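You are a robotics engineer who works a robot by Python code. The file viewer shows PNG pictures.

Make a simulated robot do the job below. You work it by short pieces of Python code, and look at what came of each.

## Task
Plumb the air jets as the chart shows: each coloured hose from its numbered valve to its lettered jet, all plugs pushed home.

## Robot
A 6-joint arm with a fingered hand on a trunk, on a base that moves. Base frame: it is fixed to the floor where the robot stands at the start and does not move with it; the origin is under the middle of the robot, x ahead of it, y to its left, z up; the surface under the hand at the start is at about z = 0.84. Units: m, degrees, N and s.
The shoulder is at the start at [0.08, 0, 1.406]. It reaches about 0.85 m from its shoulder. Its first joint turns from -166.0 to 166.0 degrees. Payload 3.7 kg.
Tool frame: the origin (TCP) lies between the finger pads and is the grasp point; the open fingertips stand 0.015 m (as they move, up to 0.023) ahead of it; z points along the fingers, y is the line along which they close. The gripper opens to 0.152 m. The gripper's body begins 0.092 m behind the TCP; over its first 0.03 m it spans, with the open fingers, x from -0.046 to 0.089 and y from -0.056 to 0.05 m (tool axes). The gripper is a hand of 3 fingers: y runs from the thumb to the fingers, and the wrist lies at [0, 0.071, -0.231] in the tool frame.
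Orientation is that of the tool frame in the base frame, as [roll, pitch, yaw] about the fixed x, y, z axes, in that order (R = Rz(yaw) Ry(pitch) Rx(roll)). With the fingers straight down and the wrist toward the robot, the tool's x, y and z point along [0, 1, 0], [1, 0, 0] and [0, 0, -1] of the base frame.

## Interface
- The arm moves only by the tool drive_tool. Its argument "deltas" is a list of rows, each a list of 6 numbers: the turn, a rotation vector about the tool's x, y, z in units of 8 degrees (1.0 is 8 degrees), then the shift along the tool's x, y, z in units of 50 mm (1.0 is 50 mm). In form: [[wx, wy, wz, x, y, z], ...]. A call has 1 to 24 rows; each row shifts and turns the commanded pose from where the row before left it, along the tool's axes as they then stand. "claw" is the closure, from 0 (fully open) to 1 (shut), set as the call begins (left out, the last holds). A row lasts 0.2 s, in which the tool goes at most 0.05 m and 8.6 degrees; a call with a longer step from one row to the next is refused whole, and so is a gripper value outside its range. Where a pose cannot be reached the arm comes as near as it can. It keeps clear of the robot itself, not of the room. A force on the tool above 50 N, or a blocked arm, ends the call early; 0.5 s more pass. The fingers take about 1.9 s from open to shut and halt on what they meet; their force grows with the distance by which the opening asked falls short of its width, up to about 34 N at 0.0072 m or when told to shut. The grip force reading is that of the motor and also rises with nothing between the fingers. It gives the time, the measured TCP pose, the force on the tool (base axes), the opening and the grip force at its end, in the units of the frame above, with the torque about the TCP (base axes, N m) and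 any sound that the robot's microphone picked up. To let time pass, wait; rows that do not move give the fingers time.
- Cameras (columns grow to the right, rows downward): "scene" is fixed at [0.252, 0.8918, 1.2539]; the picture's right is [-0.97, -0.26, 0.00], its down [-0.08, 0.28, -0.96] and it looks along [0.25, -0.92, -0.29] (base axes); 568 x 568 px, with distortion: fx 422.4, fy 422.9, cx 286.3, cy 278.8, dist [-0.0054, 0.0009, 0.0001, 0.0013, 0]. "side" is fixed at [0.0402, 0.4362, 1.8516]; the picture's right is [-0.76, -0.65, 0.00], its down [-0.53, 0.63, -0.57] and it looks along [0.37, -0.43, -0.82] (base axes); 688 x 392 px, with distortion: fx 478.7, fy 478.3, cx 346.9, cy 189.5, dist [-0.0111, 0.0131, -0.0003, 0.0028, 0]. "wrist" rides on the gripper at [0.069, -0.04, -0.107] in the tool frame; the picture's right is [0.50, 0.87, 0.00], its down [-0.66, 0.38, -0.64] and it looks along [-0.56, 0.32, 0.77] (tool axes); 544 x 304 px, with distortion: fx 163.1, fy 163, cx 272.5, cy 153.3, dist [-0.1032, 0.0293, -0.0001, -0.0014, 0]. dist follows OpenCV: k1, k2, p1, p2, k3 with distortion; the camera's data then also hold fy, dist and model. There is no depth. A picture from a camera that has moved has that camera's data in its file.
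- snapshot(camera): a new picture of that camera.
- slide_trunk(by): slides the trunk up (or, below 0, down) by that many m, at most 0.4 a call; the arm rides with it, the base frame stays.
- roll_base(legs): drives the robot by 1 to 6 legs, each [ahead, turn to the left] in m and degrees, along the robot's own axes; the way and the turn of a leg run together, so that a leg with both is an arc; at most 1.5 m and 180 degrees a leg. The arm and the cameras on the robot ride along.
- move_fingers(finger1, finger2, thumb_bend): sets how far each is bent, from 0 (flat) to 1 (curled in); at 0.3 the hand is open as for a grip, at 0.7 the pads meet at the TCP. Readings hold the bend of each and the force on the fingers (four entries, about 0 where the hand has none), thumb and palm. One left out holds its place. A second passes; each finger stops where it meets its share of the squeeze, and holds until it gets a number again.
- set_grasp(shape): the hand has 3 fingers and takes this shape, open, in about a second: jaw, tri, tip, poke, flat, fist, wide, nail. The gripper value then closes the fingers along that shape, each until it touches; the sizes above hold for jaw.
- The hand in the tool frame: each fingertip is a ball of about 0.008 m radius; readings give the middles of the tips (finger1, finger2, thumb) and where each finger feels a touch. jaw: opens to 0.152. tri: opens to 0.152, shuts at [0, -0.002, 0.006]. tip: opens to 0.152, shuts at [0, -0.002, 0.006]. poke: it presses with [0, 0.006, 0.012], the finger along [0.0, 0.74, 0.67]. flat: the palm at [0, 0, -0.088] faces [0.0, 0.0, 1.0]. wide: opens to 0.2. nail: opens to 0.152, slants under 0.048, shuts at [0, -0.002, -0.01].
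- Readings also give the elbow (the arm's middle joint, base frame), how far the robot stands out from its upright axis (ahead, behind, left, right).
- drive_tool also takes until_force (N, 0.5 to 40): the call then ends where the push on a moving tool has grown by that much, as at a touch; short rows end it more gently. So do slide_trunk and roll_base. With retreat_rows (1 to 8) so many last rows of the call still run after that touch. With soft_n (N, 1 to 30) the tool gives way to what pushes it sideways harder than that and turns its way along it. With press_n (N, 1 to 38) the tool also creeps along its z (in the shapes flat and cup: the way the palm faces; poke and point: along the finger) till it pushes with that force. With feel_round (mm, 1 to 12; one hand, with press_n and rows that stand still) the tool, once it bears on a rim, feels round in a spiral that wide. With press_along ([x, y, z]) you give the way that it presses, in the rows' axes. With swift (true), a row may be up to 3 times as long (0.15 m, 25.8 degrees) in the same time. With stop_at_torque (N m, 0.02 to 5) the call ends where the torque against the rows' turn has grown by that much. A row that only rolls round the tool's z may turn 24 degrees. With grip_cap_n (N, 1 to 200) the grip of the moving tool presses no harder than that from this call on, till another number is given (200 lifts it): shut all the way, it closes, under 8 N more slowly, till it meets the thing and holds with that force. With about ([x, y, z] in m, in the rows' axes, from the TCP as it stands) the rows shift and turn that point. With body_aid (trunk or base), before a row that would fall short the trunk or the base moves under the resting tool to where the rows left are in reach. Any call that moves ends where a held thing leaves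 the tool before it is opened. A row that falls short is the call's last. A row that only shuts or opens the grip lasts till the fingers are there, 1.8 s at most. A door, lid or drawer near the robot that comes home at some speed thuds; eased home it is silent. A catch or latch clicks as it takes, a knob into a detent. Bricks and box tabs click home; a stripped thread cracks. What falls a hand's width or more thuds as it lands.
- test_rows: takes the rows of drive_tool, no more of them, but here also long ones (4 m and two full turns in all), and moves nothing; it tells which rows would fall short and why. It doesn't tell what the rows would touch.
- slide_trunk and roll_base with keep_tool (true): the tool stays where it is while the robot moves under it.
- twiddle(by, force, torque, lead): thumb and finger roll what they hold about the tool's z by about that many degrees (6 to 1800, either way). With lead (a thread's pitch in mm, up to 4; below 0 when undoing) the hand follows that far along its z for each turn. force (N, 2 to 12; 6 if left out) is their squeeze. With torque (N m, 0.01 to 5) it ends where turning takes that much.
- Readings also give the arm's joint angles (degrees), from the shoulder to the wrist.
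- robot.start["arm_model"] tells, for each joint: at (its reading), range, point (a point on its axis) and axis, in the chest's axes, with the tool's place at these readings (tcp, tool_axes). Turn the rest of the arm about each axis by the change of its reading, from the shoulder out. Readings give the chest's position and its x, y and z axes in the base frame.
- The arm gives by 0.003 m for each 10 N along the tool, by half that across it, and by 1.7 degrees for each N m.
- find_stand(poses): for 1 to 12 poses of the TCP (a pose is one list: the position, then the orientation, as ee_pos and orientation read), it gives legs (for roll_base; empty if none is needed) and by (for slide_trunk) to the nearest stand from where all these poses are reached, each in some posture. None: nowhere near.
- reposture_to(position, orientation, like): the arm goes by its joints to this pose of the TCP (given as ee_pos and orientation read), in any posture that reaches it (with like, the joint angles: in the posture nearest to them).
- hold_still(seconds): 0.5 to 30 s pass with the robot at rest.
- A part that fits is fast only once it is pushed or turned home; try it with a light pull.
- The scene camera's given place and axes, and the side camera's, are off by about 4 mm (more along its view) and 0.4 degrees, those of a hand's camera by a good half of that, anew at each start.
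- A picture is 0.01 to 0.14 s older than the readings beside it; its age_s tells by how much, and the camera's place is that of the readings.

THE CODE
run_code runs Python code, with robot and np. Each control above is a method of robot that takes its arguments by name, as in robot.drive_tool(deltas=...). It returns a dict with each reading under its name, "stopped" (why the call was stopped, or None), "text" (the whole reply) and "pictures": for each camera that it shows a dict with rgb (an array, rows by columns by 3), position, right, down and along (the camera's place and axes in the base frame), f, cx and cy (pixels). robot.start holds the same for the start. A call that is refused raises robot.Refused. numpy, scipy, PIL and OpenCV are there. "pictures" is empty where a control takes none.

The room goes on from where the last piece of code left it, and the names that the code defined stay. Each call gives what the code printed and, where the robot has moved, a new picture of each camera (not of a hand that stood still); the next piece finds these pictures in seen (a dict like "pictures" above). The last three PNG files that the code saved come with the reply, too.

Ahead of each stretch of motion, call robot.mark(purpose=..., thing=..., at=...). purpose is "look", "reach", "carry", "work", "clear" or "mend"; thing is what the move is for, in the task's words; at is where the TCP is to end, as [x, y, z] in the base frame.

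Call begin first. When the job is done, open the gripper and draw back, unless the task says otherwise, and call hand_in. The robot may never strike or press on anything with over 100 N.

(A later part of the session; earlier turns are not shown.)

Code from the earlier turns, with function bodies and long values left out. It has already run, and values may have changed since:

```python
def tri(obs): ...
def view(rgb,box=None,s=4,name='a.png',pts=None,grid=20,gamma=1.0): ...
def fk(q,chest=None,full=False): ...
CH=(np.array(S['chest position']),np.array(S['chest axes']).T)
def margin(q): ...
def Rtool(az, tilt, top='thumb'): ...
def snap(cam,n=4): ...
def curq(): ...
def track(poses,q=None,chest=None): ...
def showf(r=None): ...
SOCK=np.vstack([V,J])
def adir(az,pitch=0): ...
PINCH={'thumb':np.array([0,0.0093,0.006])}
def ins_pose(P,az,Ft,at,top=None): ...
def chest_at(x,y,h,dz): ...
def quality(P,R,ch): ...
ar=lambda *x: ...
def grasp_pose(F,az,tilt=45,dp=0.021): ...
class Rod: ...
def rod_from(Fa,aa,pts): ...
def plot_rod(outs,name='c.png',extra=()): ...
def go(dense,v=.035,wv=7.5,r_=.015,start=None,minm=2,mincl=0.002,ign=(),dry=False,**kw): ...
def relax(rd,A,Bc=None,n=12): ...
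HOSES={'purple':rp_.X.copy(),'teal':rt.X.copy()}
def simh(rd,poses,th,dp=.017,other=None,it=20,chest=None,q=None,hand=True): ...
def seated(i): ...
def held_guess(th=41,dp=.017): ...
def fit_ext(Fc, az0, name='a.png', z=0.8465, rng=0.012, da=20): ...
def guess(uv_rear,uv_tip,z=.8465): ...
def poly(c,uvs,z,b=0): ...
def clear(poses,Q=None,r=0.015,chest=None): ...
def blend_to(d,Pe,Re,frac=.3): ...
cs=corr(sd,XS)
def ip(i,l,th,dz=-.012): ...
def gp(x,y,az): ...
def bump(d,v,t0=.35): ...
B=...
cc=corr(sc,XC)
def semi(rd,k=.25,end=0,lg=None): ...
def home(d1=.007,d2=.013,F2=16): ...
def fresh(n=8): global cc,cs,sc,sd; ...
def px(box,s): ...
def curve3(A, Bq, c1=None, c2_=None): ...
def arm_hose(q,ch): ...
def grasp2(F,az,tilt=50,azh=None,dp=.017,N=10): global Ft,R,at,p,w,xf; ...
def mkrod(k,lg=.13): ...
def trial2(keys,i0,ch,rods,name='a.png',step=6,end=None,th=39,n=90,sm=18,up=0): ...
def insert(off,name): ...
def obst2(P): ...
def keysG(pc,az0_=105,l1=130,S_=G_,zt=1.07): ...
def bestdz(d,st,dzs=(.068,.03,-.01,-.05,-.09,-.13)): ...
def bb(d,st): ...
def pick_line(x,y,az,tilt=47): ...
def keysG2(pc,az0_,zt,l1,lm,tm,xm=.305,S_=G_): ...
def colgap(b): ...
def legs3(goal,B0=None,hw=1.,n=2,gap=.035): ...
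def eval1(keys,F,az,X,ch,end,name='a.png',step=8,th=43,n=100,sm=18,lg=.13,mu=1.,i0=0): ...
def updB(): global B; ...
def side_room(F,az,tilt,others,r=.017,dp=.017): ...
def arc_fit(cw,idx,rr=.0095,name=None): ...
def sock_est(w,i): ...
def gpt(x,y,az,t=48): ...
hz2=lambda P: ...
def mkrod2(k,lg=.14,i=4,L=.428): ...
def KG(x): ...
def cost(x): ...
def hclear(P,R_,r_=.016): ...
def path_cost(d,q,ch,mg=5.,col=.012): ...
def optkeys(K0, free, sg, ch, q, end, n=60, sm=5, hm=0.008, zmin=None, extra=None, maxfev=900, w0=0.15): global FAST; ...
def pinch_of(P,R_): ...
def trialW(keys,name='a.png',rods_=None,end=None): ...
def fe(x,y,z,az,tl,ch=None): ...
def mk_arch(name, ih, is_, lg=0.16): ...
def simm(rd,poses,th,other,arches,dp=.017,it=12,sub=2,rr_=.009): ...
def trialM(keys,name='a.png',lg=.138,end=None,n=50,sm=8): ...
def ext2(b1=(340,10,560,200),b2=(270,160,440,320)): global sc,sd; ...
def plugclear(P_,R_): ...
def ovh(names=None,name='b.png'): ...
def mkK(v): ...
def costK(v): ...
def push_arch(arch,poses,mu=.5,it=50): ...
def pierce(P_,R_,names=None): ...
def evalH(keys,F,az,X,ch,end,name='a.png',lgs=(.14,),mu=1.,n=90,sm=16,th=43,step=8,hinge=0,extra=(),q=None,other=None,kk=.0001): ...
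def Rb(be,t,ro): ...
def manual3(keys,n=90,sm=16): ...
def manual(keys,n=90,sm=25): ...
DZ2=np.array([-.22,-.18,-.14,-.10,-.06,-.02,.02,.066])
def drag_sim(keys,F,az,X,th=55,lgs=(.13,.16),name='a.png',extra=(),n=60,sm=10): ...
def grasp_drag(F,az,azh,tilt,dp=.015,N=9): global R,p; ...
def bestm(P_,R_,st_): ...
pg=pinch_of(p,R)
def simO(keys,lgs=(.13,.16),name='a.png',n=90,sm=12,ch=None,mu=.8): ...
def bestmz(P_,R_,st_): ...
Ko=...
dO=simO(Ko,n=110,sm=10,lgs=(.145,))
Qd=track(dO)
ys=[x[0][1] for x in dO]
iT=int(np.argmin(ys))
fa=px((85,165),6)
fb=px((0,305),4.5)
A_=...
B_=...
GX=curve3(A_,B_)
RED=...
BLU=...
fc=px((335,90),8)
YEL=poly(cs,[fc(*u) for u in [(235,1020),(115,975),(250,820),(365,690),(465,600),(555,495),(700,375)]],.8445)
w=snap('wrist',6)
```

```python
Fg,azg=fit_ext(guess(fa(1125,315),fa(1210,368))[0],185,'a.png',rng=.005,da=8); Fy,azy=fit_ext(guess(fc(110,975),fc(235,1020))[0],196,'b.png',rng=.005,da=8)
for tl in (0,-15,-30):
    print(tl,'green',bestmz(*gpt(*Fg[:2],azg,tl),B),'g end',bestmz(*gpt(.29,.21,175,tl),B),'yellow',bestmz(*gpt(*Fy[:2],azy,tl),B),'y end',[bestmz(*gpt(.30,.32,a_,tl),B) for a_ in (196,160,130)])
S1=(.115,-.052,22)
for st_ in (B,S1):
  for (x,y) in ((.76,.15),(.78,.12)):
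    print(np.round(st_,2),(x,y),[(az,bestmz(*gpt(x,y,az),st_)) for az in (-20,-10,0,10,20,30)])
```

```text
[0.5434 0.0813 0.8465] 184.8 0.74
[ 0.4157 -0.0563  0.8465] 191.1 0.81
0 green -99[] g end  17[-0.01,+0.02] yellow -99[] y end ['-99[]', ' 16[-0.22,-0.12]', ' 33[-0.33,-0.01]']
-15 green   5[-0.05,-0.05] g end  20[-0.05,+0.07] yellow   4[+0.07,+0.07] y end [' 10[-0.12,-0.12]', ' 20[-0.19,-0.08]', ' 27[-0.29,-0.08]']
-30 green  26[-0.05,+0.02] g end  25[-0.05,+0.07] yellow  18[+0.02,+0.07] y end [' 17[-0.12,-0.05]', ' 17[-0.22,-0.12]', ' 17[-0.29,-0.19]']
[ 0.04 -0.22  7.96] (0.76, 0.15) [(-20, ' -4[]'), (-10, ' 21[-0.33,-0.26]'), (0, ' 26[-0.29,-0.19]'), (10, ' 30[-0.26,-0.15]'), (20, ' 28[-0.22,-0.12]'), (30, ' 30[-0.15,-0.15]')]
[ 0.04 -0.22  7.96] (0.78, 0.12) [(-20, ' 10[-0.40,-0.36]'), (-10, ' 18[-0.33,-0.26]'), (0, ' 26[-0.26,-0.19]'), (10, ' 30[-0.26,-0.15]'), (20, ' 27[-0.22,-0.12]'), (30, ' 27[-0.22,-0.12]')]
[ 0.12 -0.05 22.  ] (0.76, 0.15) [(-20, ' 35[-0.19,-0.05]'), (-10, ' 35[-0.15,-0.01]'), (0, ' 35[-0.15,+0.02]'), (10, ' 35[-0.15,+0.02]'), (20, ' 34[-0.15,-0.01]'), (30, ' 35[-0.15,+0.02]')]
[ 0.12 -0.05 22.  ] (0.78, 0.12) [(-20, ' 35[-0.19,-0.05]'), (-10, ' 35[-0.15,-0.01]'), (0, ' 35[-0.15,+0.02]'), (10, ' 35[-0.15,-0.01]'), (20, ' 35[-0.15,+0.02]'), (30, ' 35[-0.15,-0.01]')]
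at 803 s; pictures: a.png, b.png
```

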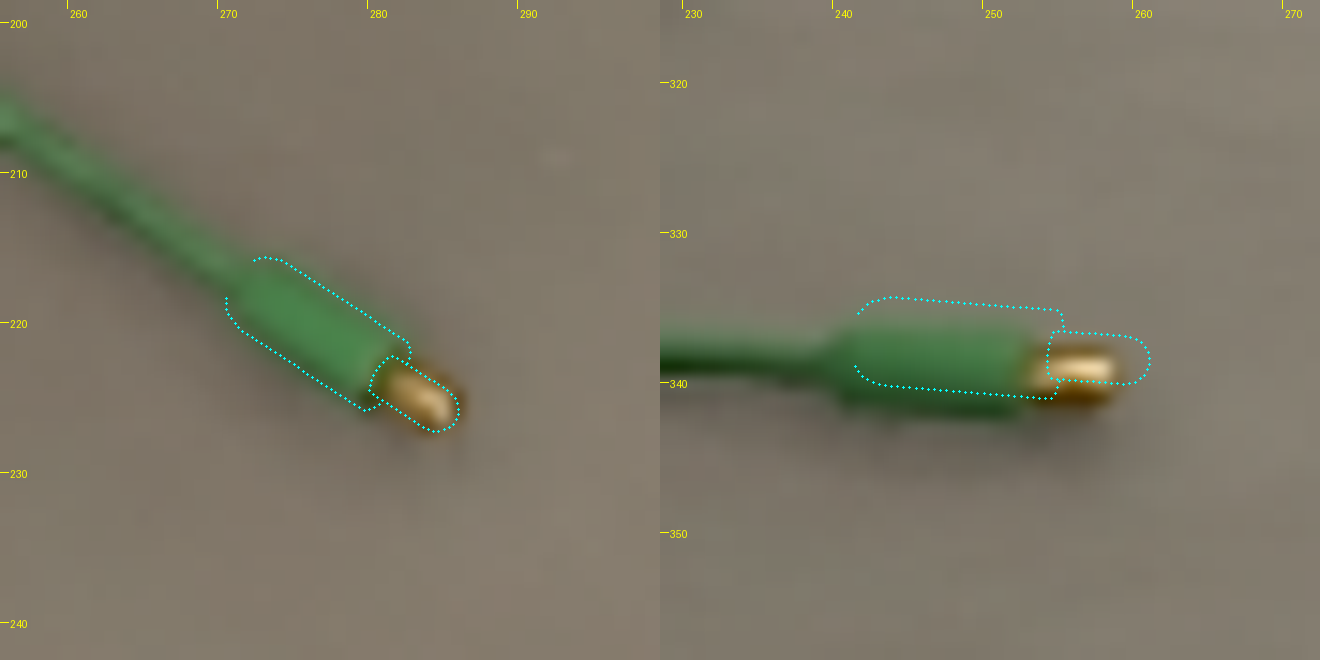

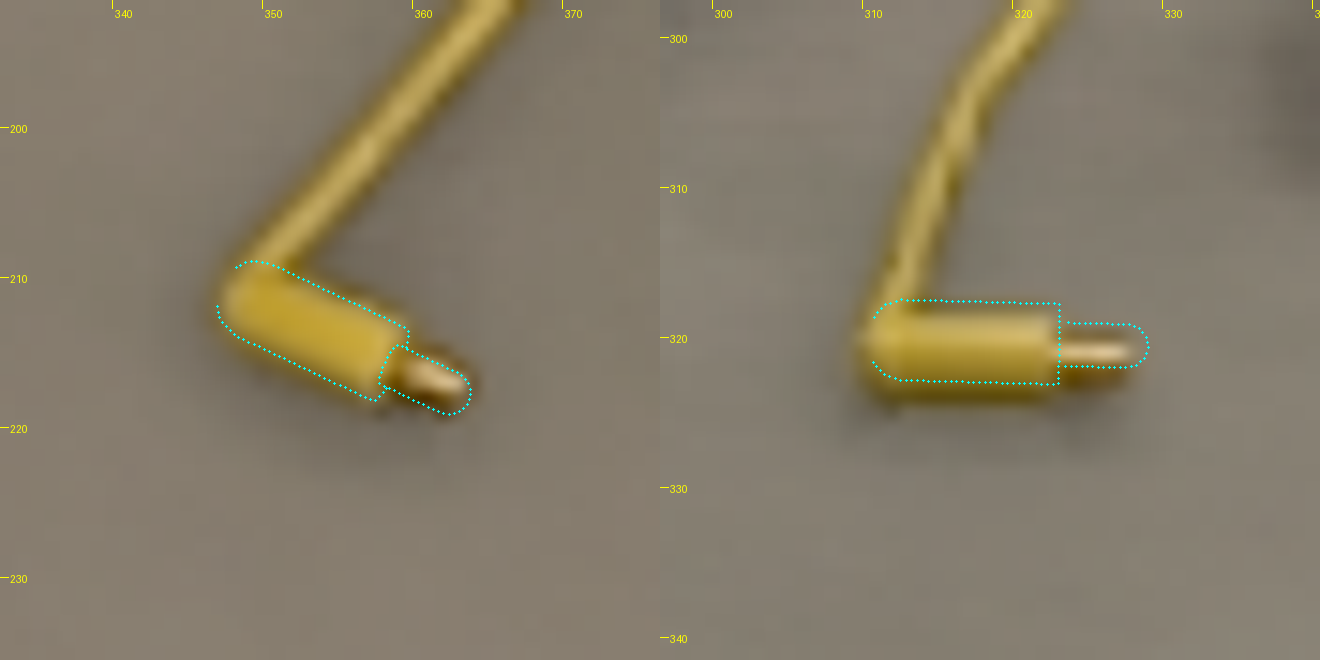

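```python
GRN=np.vstack([[[.531,.079,.8465],[.575,.083,.8465]],np.c_[GX[::-1,:2],np.full(len(GX),.8435)],[[.90,.312,.8465],[.915,.352,.8465]]])
chD=chest_at(*B,.02)
def drag2(keys,F,az,X,th=120,lgs=(.13,.16),name='a.png',extra=(),n=50,sm=8,ch=None,L=.428,q=None):
    d=manual(keys,n=n,sm=sm); ch=ch or CH; q=quality(*d[0],ch)[1] if q is None else q; Qd=track(d,q=q,chest=ch); print('margin',np.round([margin(x) for x in Qd[::5]]+[margin(Qd[-1])]),'q3min',np.round(np.nanmin(Qd[:,2])),clear(d,Qd,.016,ch),'arm',min(arm_hose(q,ch) for q in Qd[::4] if not np.isnan(q).any()),'q0',np.round(Qd[0]),'qe',np.round(Qd[-1]))
    fin=[]
    for lg in lgs:
        rd=Rod(rod_from(np.array(F),adir(az),X),lg,.15,.8,L); semi(rd,.0001,0); o=simh(rd,[d[0]]*2+d+[d[-1]]*2,th,dp=.014,it=25,chest=ch,q=Qd[0]); Xf=o[-1][2]; a=Xf[-1]-Xf[-3]
        print(lg,'far plug front',np.round(Xf[-1]-a/np.linalg.norm(a)*.015,3),'az %.0f'%np.degrees(np.arctan2(a[1],a[0])),'hand',round(min(x[5] for x in o),3)); fin.append(o)
    plot_rod(fin[0][::6]+[fin[0][-1]],name,extra=[RED,BLU]+list(extra)); return d,fin[0][-1][2]
pg=Fg-adir(azg)*.014+[0,0,.001]
Kd=[(pg,185,-30),(pg+[-.02,0,.015],184,-30),(ar(.42,.085,.868),178,-30),(ar(.33,.13,.868),168,-30),(ar(.29,.19,.858),163,-30)]
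d,Xg2=drag2(Kd,Fg,azg,GRN[2:],ch=chD)
YF=np.vstack([YEL[2:],[[.446,-.43,.844],[.443,-.48,.844],[.44,-.523,.8465]]]); print(np.linalg.norm(np.diff(np.vstack([YEL[:2],YF]),axis=0),axis=1).sum())
py_=Fy-adir(azy)*.012+[0,0,.001]
Ky=[(py_,191,-30),(py_+[-.008,.012,.018],186,-30),(ar(.37,.05,.88),160,-28),(ar(.30,.18,.90),140,-22),(ar(.255,.27,.92),135,-15),(ar(.30,.315,.93),125,-12)]
d,Xy2=drag2(Ky,Fy,azy,YF,ch=chD,name='b.png',extra=[Xg2])
```

```text
margin [25. 18. 15. 12. 11. 11. 12. 14. 17. 21. 24.] q3min 48.0 {'table': (-0.0009, 0, 0)} arm 0.223 q0 [-29.  33.  48.   5. -90.  32.] qe [-67.  23.  68.  10. -91.  92.]
0.13 far plug front [0.758 0.225 0.847] az 12 hand 0.025
0.16 far plug front [0.759 0.227 0.847] az 11 hand 0.025
0.5120424882140558
margin [ 7.  4.  6.  8. 11. 15. 19. 24. 29. 36. 30.] q3min 32.0 {'table': (-0.0009, 0, 0)} arm 0.182 q0 [ -22.   -3.  101.    3. -108.   19.] qe [-62.  51.  32.  24. -69. 119.]
0.13 far plug front [ 0.388 -0.132  0.847] az -77 hand 0.005
0.16 far plug front [ 0.387 -0.133  0.847] az -79 hand 0.004
at 803 s; pictures: a.png, b.png
```

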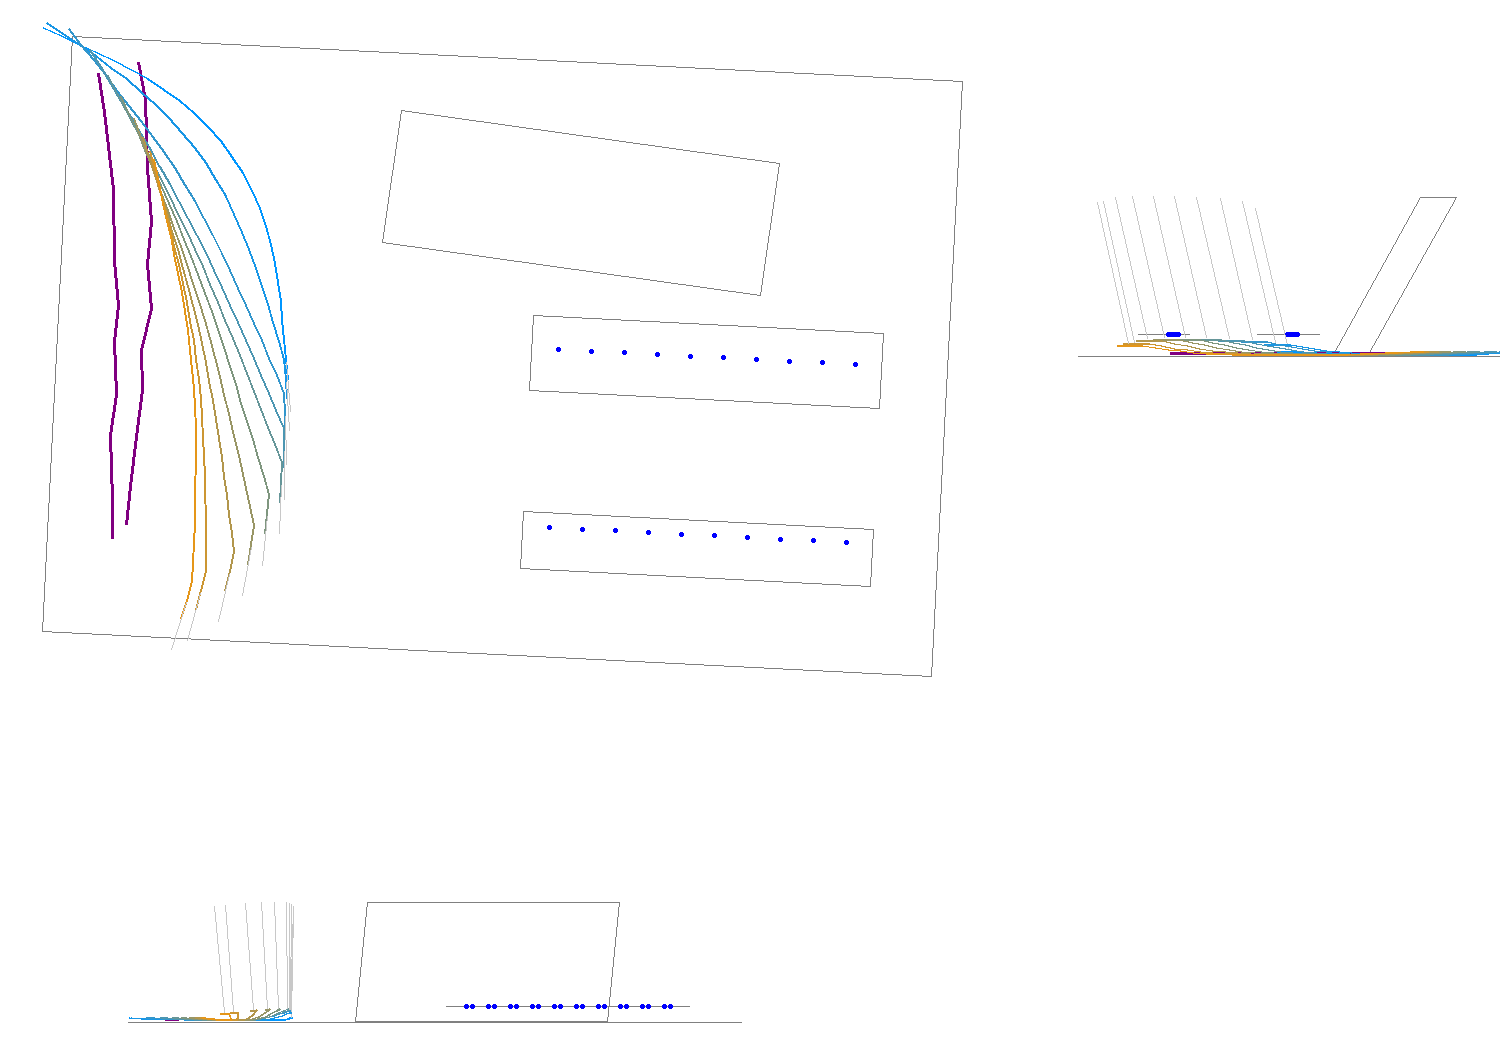

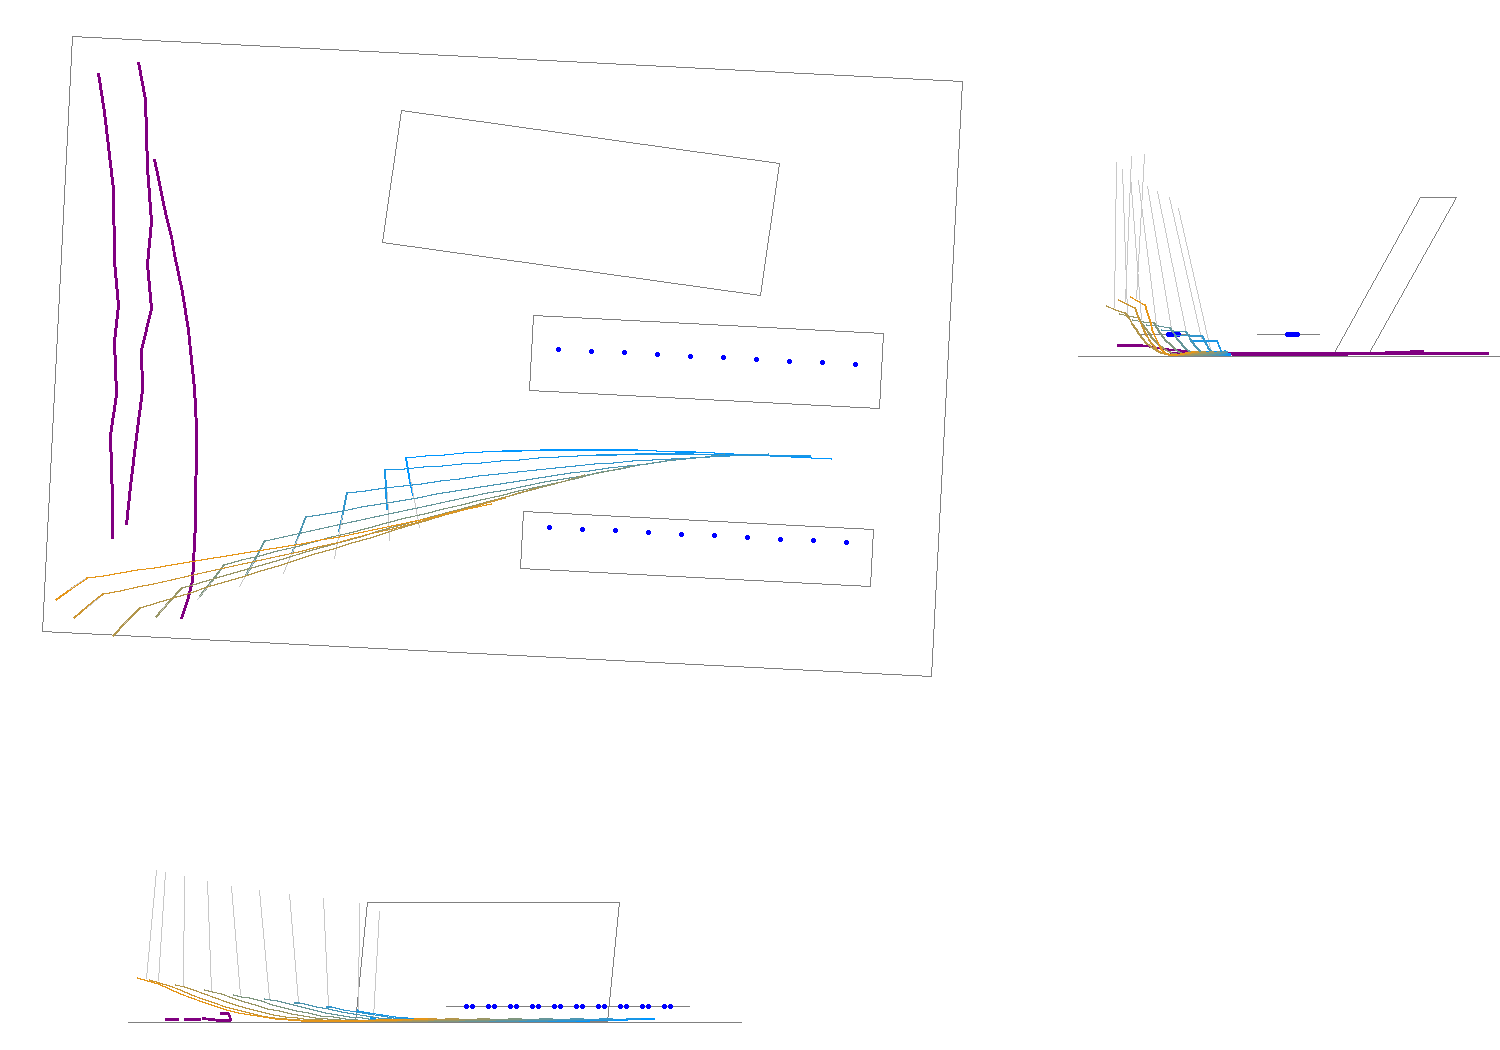

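```python
S1=(.115,-.052,22); ch1=chest_at(*S1,.05)
# second phase: stiff plug from the table to V4, hinge seated in B
Ft2=ar(.585,.135,.8465); az2=60
XB=np.vstack([np.linspace(Ft2-adir(az2)*.05,ar(.40,-.185,.885),12),SOCK[11]+[0,0,.029],SOCK[11]-[0,0,.015]])
endV4=ins_pose(SOCK[3]+[0,0,.033],95,*held_guess(44,.017))
def eval2(keys,F,az,X,ch,end,other,name='a.png',lgs=(.135,.16),n=80,sm=12,th=44,step=8):
    d=blend_to(manual(keys,n=n,sm=sm),*end,.12); qe=quality(*d[-1],ch)[1]; Qr=track(d[::-1],q=qe,chest=ch)[::-1]
    print('margins',np.round([margin(x) for x in Qr[::step]]),'q3min',np.round(np.nanmin(Qr[:,2])),clear(d,Qr,.016,ch),'q0',np.round(Qr[0]),'arm',min(arm_hose(q,ch) for q in Qr[::4]))
    fin=[]
    for lg in lgs:
        rd=Rod(rod_from(F,adir(az),X),lg,.15,.8,.428); semi(rd,.0001,1); relax(rd,(F,adir(az)),other,4)
        o=simh(rd,[d[0]]*3+d+[d[-1]]*10,th,chest=ch,q=Qr[0],other=other,it=30); fin.append(o)
        print(lg,'kap',[int(x[3]) for x in o[::step]],'side',[int(x[4]) for x in o[::step]],'hand',[round(float(x[5]),3) for x in o[::step]]); print('   mid',[tuple(np.round(x[2][12],2).tolist()) for x in o[::step]+[o[-1]]])
    plot_rod(fin[0][::7]+[fin[0][-1]],name,extra=list(HOSES.values())+[fin[-1][-1][2]]); return d,fin
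p2_=Ft2-adir(az2)*.017
K2=[(p2_+[0,0,.005],60,47),(p2_+[-.01,-.015,.05],60,42),(ar(.555,.03,.97),62,22),(ar(.555,-.09,1.01),72,0),(ar(.56,-.20,1.0),85,-20),(ar(.558,-.29,.96),95,-35),(ar(.556,-.325,.935),95,-43),(pinch_of(*endV4),95,-44)]
d,fin=eval2(K2,Ft2,az2,XB,ch1,endV4,seated(11))
```

```text
margins [45. 45. 36. 24. 11.  0. -6. -7. -3.  7.] q3min 57.0 {'table': (0.0026, 0, 0), 'valve': (0.0406, 79, 0), 'plugs': (0.0232, 79, 4)} q0 [ 31.   5.  57.  97. -70.  62.] arm 0.142
0.135 kap [2, 5, 5, 8, 14, 18, 12, 14, 15, 13, 9, 9] side [0, 0, 7, 5, 4, 7, 5, 2, -2, -6, -8, -8] hand [0.005, 0.006, 0.006, 0.007, 0.008, 0.009, 0.008, 0.008, 0.008, 0.008, 0.007, 0.007]
   mid [(0.46, -0.07, 0.84), (0.46, -0.08, 0.84), (0.47, -0.09, 0.85), (0.47, -0.1, 0.86), (0.48, -0.11, 0.87), (0.52, -0.19, 0.89), (0.53, -0.3, 0.98), (0.51, -0.34, 0.98), (0.48, -0.38, 0.99), (0.45, -0.4, 0.99), (0.42, -0.41, 0.99), (0.42, -0.41, 0.99), (0.42, -0.41, 0.99)]
0.16 kap [1, 4, 3, 7, 13, 5, 7, 8, 8, 4, 0, -1] side [0, 0, 5, 4, 7, 5, 2, 0, -4, -5, -3, -2] hand [0.005, 0.006, 0.006, 0.006, 0.008, 0.006, 0.006, 0.007, 0.007, 0.006, 0.005, 0.004]
   mid [(0.46, -0.07, 0.84), (0.46, -0.08, 0.84), (0.47, -0.09, 0.85), (0.47, -0.1, 0.86), (0.51, -0.16, 0.88), (0.51, -0.27, 1.03), (0.49, -0.3, 1.03), (0.47, -0.34, 1.04), (0.45, -0.36, 1.04), (0.42, -0.35, 1.06), (0.43, -0.3, 1.08), (0.45, -0.29, 1.08), (0.45, -0.29, 1.08)]
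at 803 s; pictures: a.png
```

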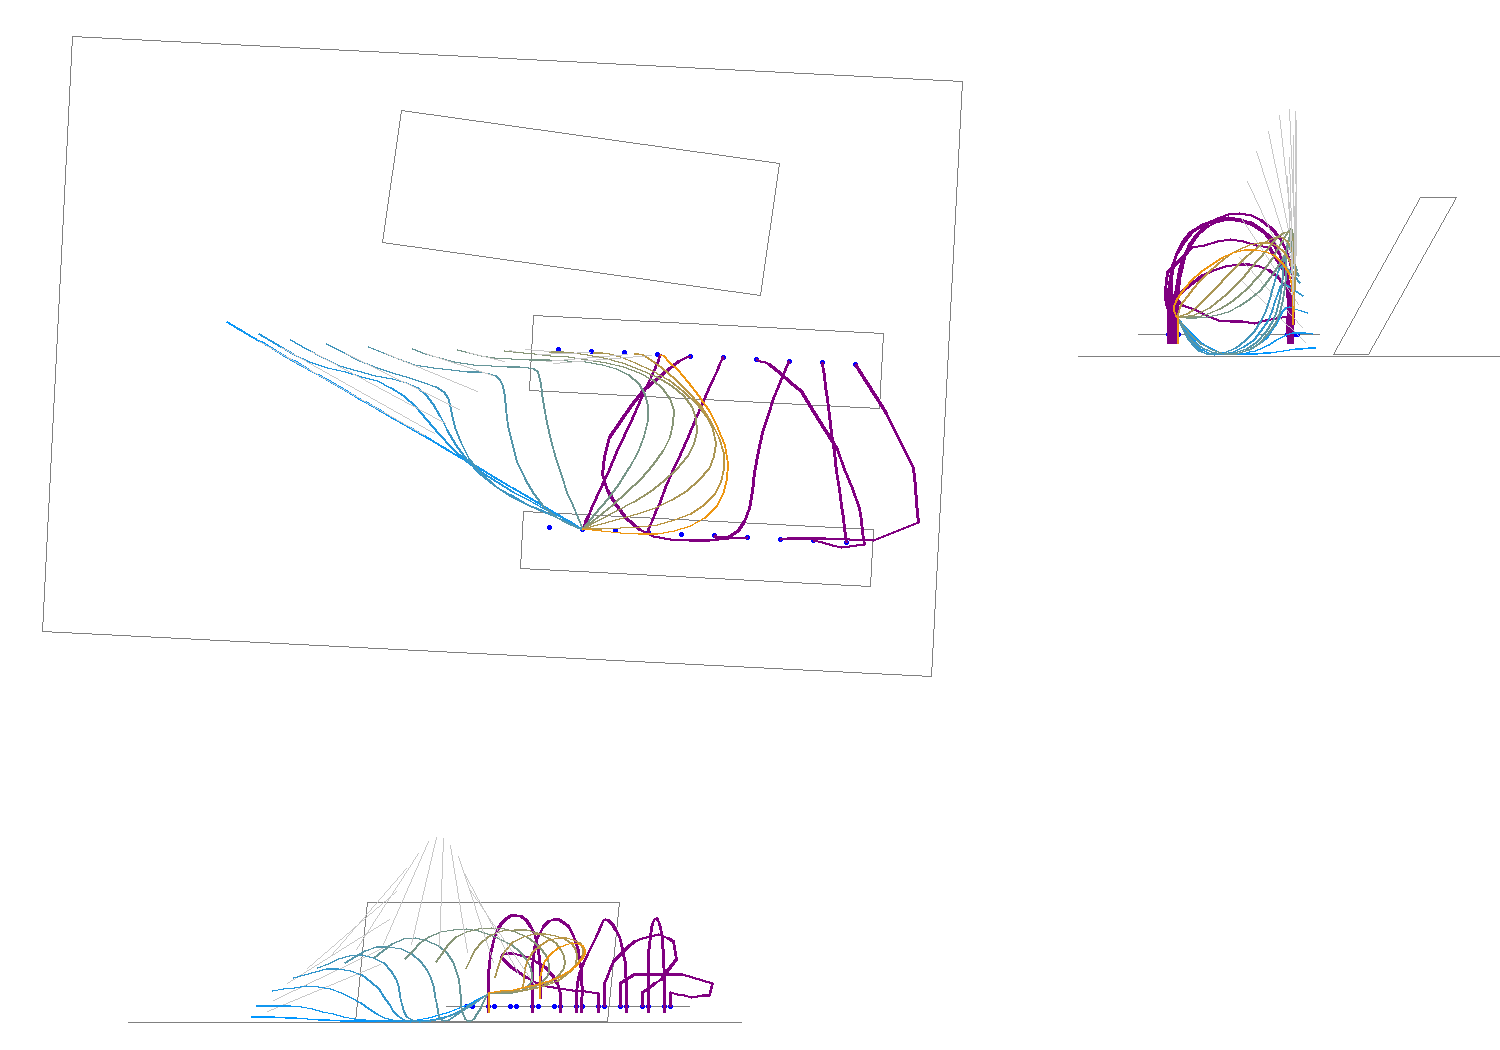

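```python
for Kd in ([(pg,185,-30),(pg+[.0,-.003,.03],185,-32),(ar(.59,.04,.98),195,-42),(ar(.57,-.05,1.10),208,-55),(ar(.50,-.06,1.12),205,-60),(ar(.39,.04,1.03),190,-48),(ar(.31,.12,.92),175,-36),(ar(.285,.145,.858),170,-30)],
           [(pg,185,-30),(pg+[.0,-.003,.03],185,-32),(ar(.56,.03,.96),195,-42),(ar(.48,-.04,1.03),205,-55),(ar(.37,-.04,1.0),198,-52),(ar(.29,.04,.93),185,-42),(ar(.28,.11,.858),172,-30)]):
    d,Xg2=drag2(Kd,Fg,azg,GRN[2:],ch=chD,n=70,name='a.png' if len(Kd)==8 else 'b.png')
```

```text
margin [ 25.  14.   7.   1.  -5. -10. -13. -13. -13. -12. -11.  -6.   1.   9.  18.] q3min 48.0 {'table': (-0.0009, 0, 0)} arm 0.167 q0 [-29.  33.  48.   5. -90.  32.] qe [-66.  13.  83.  10. -97.  85.]
0.13 far plug front [0.755 0.159 0.847] az 10 hand 0.016
0.16 far plug front [0.756 0.169 0.847] az 7 hand 0.017
margin [25. 15.  8.  4.  2.  1.  2.  3.  4.  4.  2.  3.  5. 10. 15.] q3min 48.0 {'table': (-0.0009, 0, 0), 'column': (0.0312, 42, 16)} arm 0.193 q0 [-29.  33.  48.   5. -90.  32.] qe [ -65.    7.   92.   10. -100.   83.]
0.13 far plug front [0.731 0.168 0.847] az 22 hand 0.02
0.16 far plug front [0.735 0.175 0.847] az 21 hand 0.02
at 803 s; pictures: a.png, b.png
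```

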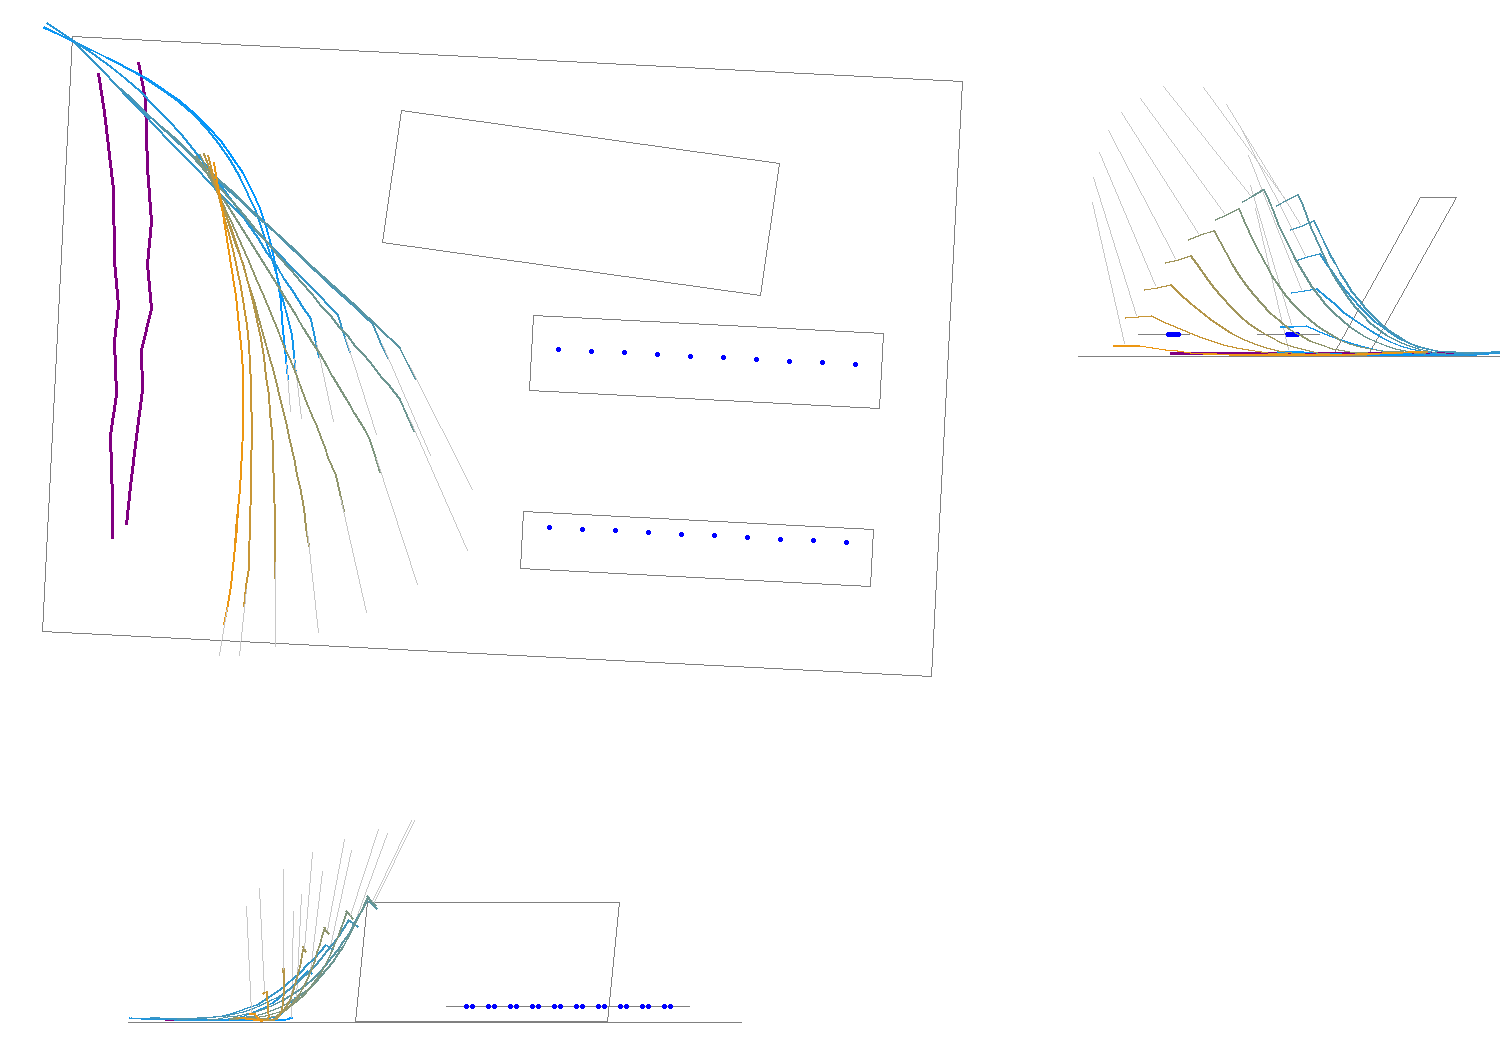

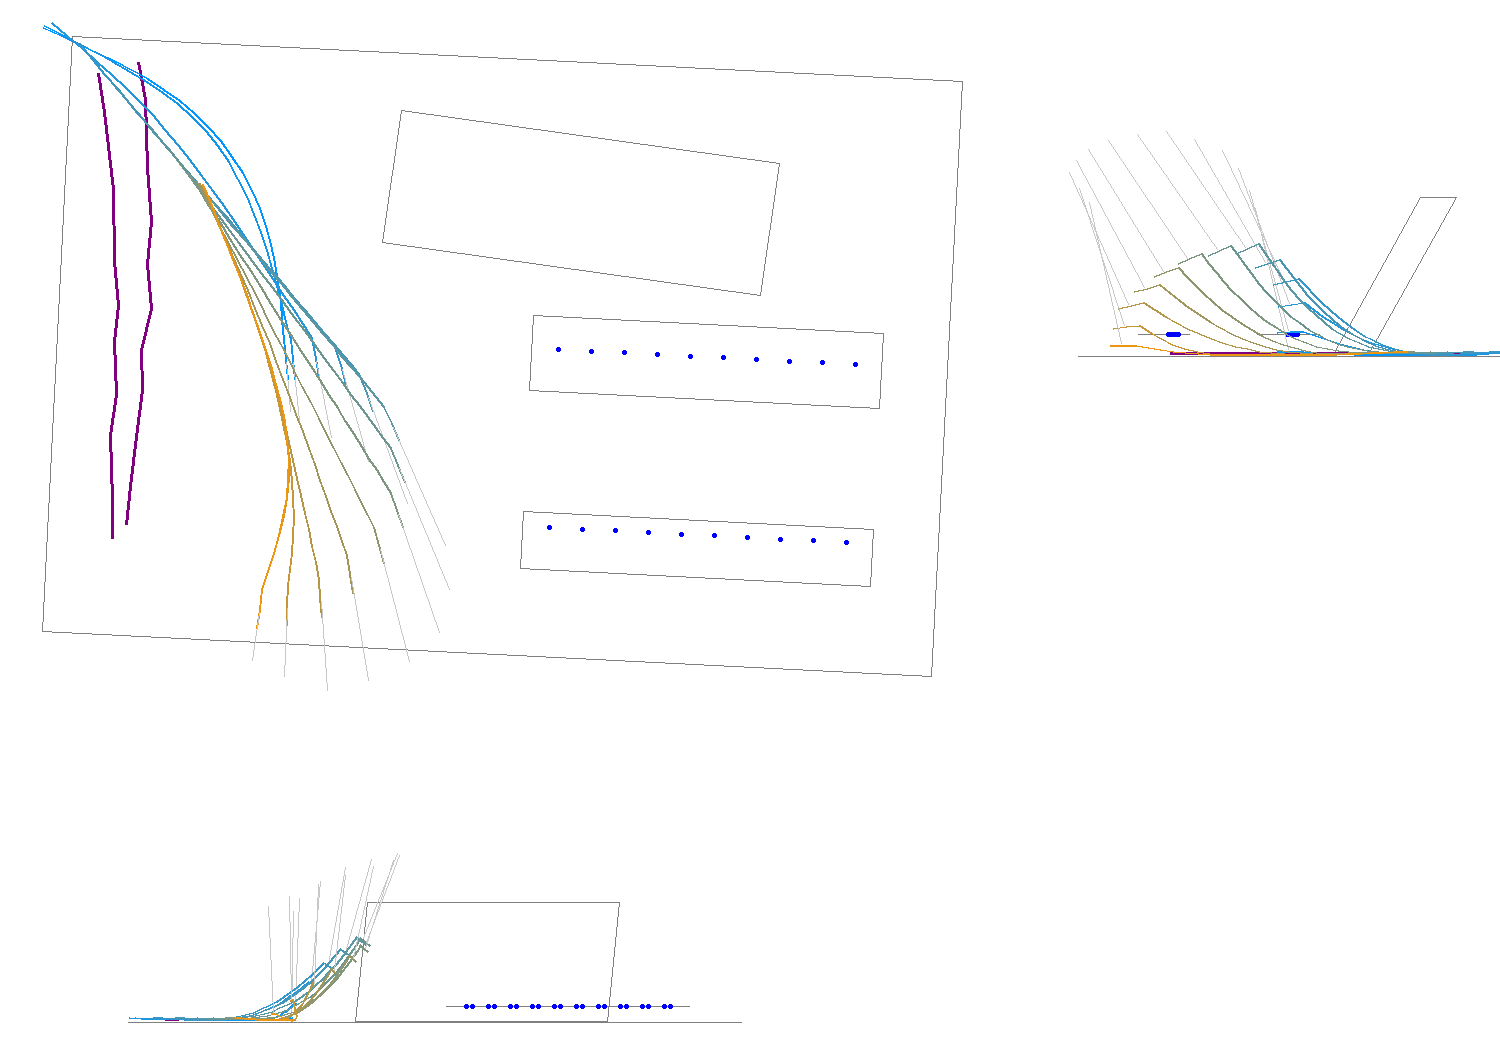

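```python
for dz in (.0,.03):
    ch=chest_at(*B,dz); print('dz',dz,'pick',[(tl,round(quality(*gpt(*Fy[:2],191,tl),ch)[0])) for tl in (-30,-38,-45)],'green',[(tl,round(quality(*gpt(*Fg[:2],185,tl),ch)[0])) for tl in (-30,-38,-45)])
    for az,tl in ((205,-38),(205,-45),(190,-45),(150,-10),(130,10),(115,25)):
        print('   ',az,tl,[round(quality(ar(x,y,.858)-Rtool(az,tl)@PINCH['thumb'],Rtool(az,tl),ch)[0]) for x,y in ((.28,.30),(.30,.31),(.33,.31))])
T=[('green far',*gpt(.735,.17,21)),('B',*ip(11,235,46,.03)),('tail g',*gpt(.55,.12,65)),('yellow stiff',*gpt(.39,-.14,-77)),('V3 300',*ip(2,300,46,.033)),('V3 low',*ip(2,300,46,0)),('tail y',*gpt(.56,.11,86)),('E',*ip(14,229,40,.06)),('blue far',*gpt(.855,.288,5)),('V1 302',*ip(0,302,46,.033)),('C',*ip(12,229,40,.06))]
res=[]
for x in (.07,.09,.11,.135):
    for y in (-.01,-.035,-.06,-.085):
        for h in (0,20,40,55):
            if colgap(np.array((x,y,h)))<.03: continue
            m=[max(quality(P_,R_,chest_at(x,y,h,dz))[0] for dz in np.r_[-.3,-.26,DZ2]) for n,P_,R_ in T]; res.append((min(m),(x,y,h),np.round(m)))
res.sort(key=lambda r:-r[0]); print([t[0] for t in T])
for r_ in res[:8]: print(r_[1],round(colgap(np.array(r_[1])),3),r_[2])
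```

```text
dz 0.0 pick [(-30, 3), (-38, 13), (-45, 23)] green [(-30, 20), (-38, 25), (-45, 31)]
    205 -38 [28, 27, 24]
    205 -45 [32, 31, 28]
    190 -45 [21, 11, 5]
    150 -10 [-99, -99, -99]
    130 10 [27, 14, -99]
    115 25 [40, 32, 23]
dz 0.03 pick [(-30, 10), (-38, 20), (-45, 30)] green [(-30, 22), (-38, 32), (-45, 36)]
    205 -38 [23, 13, 6]
    205 -45 [25, 17, 13]
    190 -45 [-99, -99, -99]
    150 -10 [-99, -99, -99]
    130 10 [12, -99, -99]
    115 25 [29, 19, 0]
['green far', 'B', 'tail g', 'yellow stiff', 'V3 300', 'V3 low', 'tail y', 'E', 'blue far', 'V1 302', 'C']
(0.11, -0.035, 20) 0.077 [36. 16. 32. 10. 10. 10. 12. 18. 29. 15. 11.]
(0.11, -0.01, 0) 0.055 [36. 16. 32.  8. 10. 10. 14. 18. 30. 14. 11.]
(0.09, -0.085, 40) 0.104 [27. 16. 36.  9.  8.  9. 17. 16. 23. 15. 11.]
(0.135, -0.06, 40) 0.06 [36. 16. 32.  8. 10.  9. 13. 10. 31. 14. 11.]
(0.135, -0.035, 40) 0.061 [36. 17. 27. 14.  8.  8. 11. 12. 28. 12. 13.]
(0.07, -0.035, 0) 0.098 [27. 16. 36.  9.  8.  9. 17. 16. 22. 14. 11.]
(0.09, -0.06, 20) 0.109 [22. 15. 36.  7. 12. 13. 16. 16. 21. 16. 10.]
(0.11, -0.06, 40) 0.085 [36. 16. 33. 11.  7.  9. 13. 15. 25. 15. 12.]
at 803 s; pictures: none, as the robot has not moved
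```

```python
DZY=.005; chY=chest_at(*B,DZY); upz=DZY-(CH[0][2]-1.4057)
Ph,Rh=grasp_pose(Fy,191,-40,.012); Ph=Ph+[0,0,.022]; m,qg,_=quality(Ph,Rh,chY); print(upz,m,np.round(qg),np.round(curq()))
Qj=np.linspace(curq(),qg,40); dj=[fk(q,chY)[:2] for q in Qj]; print(np.round([x[0] for x in dj[::5]],3),clear(dj,Qj,.018,chY),min(arm_hose(q,chY) for q in Qj[::3]),min(hclear(*x)[0] for x in dj[::3]))
Ky=[(py_,191,-40),(py_+[-.006,.012,.016],192,-40),(ar(.375,.04,.872),196,-40),(ar(.30,.17,.875),200,-41),(ar(.25,.255,.875),203,-42),(ar(.285,.305,.86),203,-42)]
d,Xy2=drag2(Ky,Fy,azy,YF,th=130,ch=chY,name='b.png')
Kd=[(pg,185,-40),(pg+[.0,-.003,.025],186,-41),(ar(.545,.035,.93),197,-46),(ar(.46,-.04,.965),205,-54),(ar(.36,-.04,.95),200,-53),(ar(.295,.04,.905),188,-46),(ar(.29,.11,.858),176,-41)]
d,Xg2=drag2(Kd,Fg,azg,GRN[2:],th=130,ch=chY,n=70,extra=[Xy2])
```

```text
0.07899999999999985 12.340066078645748 [ -25.   -9.  112.    0. -103.   22.] [ -4.  50. 109.  54. -59. 162.]
[[ 0.647  0.083  1.43 ]
 [ 0.666  0.074  1.328]
 [ 0.666  0.057  1.235]
 [ 0.651  0.037  1.154]
 [ 0.623  0.018  1.083]
 [ 0.584  0.001  1.021]
 [ 0.535 -0.015  0.963]
 [ 0.474 -0.035  0.909]] {'table': (0.0207, 39, 0)} 0.165 0.163
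margin [17. 13. 12. 12. 12. 13. 14. 16. 19. 25. 33.] q3min 50.0 {'table': (-0.0009, 0, 0)} arm 0.186 q0 [-25.  -9. 107.   0. -98.  22.] qe [-74.  33.  50.  -2. -82.  60.]
0.13 far plug front [ 0.393 -0.136  0.847] az -75 hand 0.003
0.16 far plug front [ 0.391 -0.137  0.847] az -75 hand 0.003
margin [27. 20. 14. 11. 10. 11. 12. 14. 13. 14. 11. 10. 10. 13. 16.] q3min 63.0 {'table': (-0.0009, 0, 0), 'column': (0.011, 41, 16)} arm 0.193 q0 [-32.  25.  63.   0. -88.  35.] qe [-71.   5.  94.  -1. -99.  83.]
0.13 far plug front [0.739 0.178 0.847] az 25 hand 0.023
0.16 far plug front [0.741 0.183 0.847] az 24 hand 0.023
at 803 s; pictures: b.png, a.png
```

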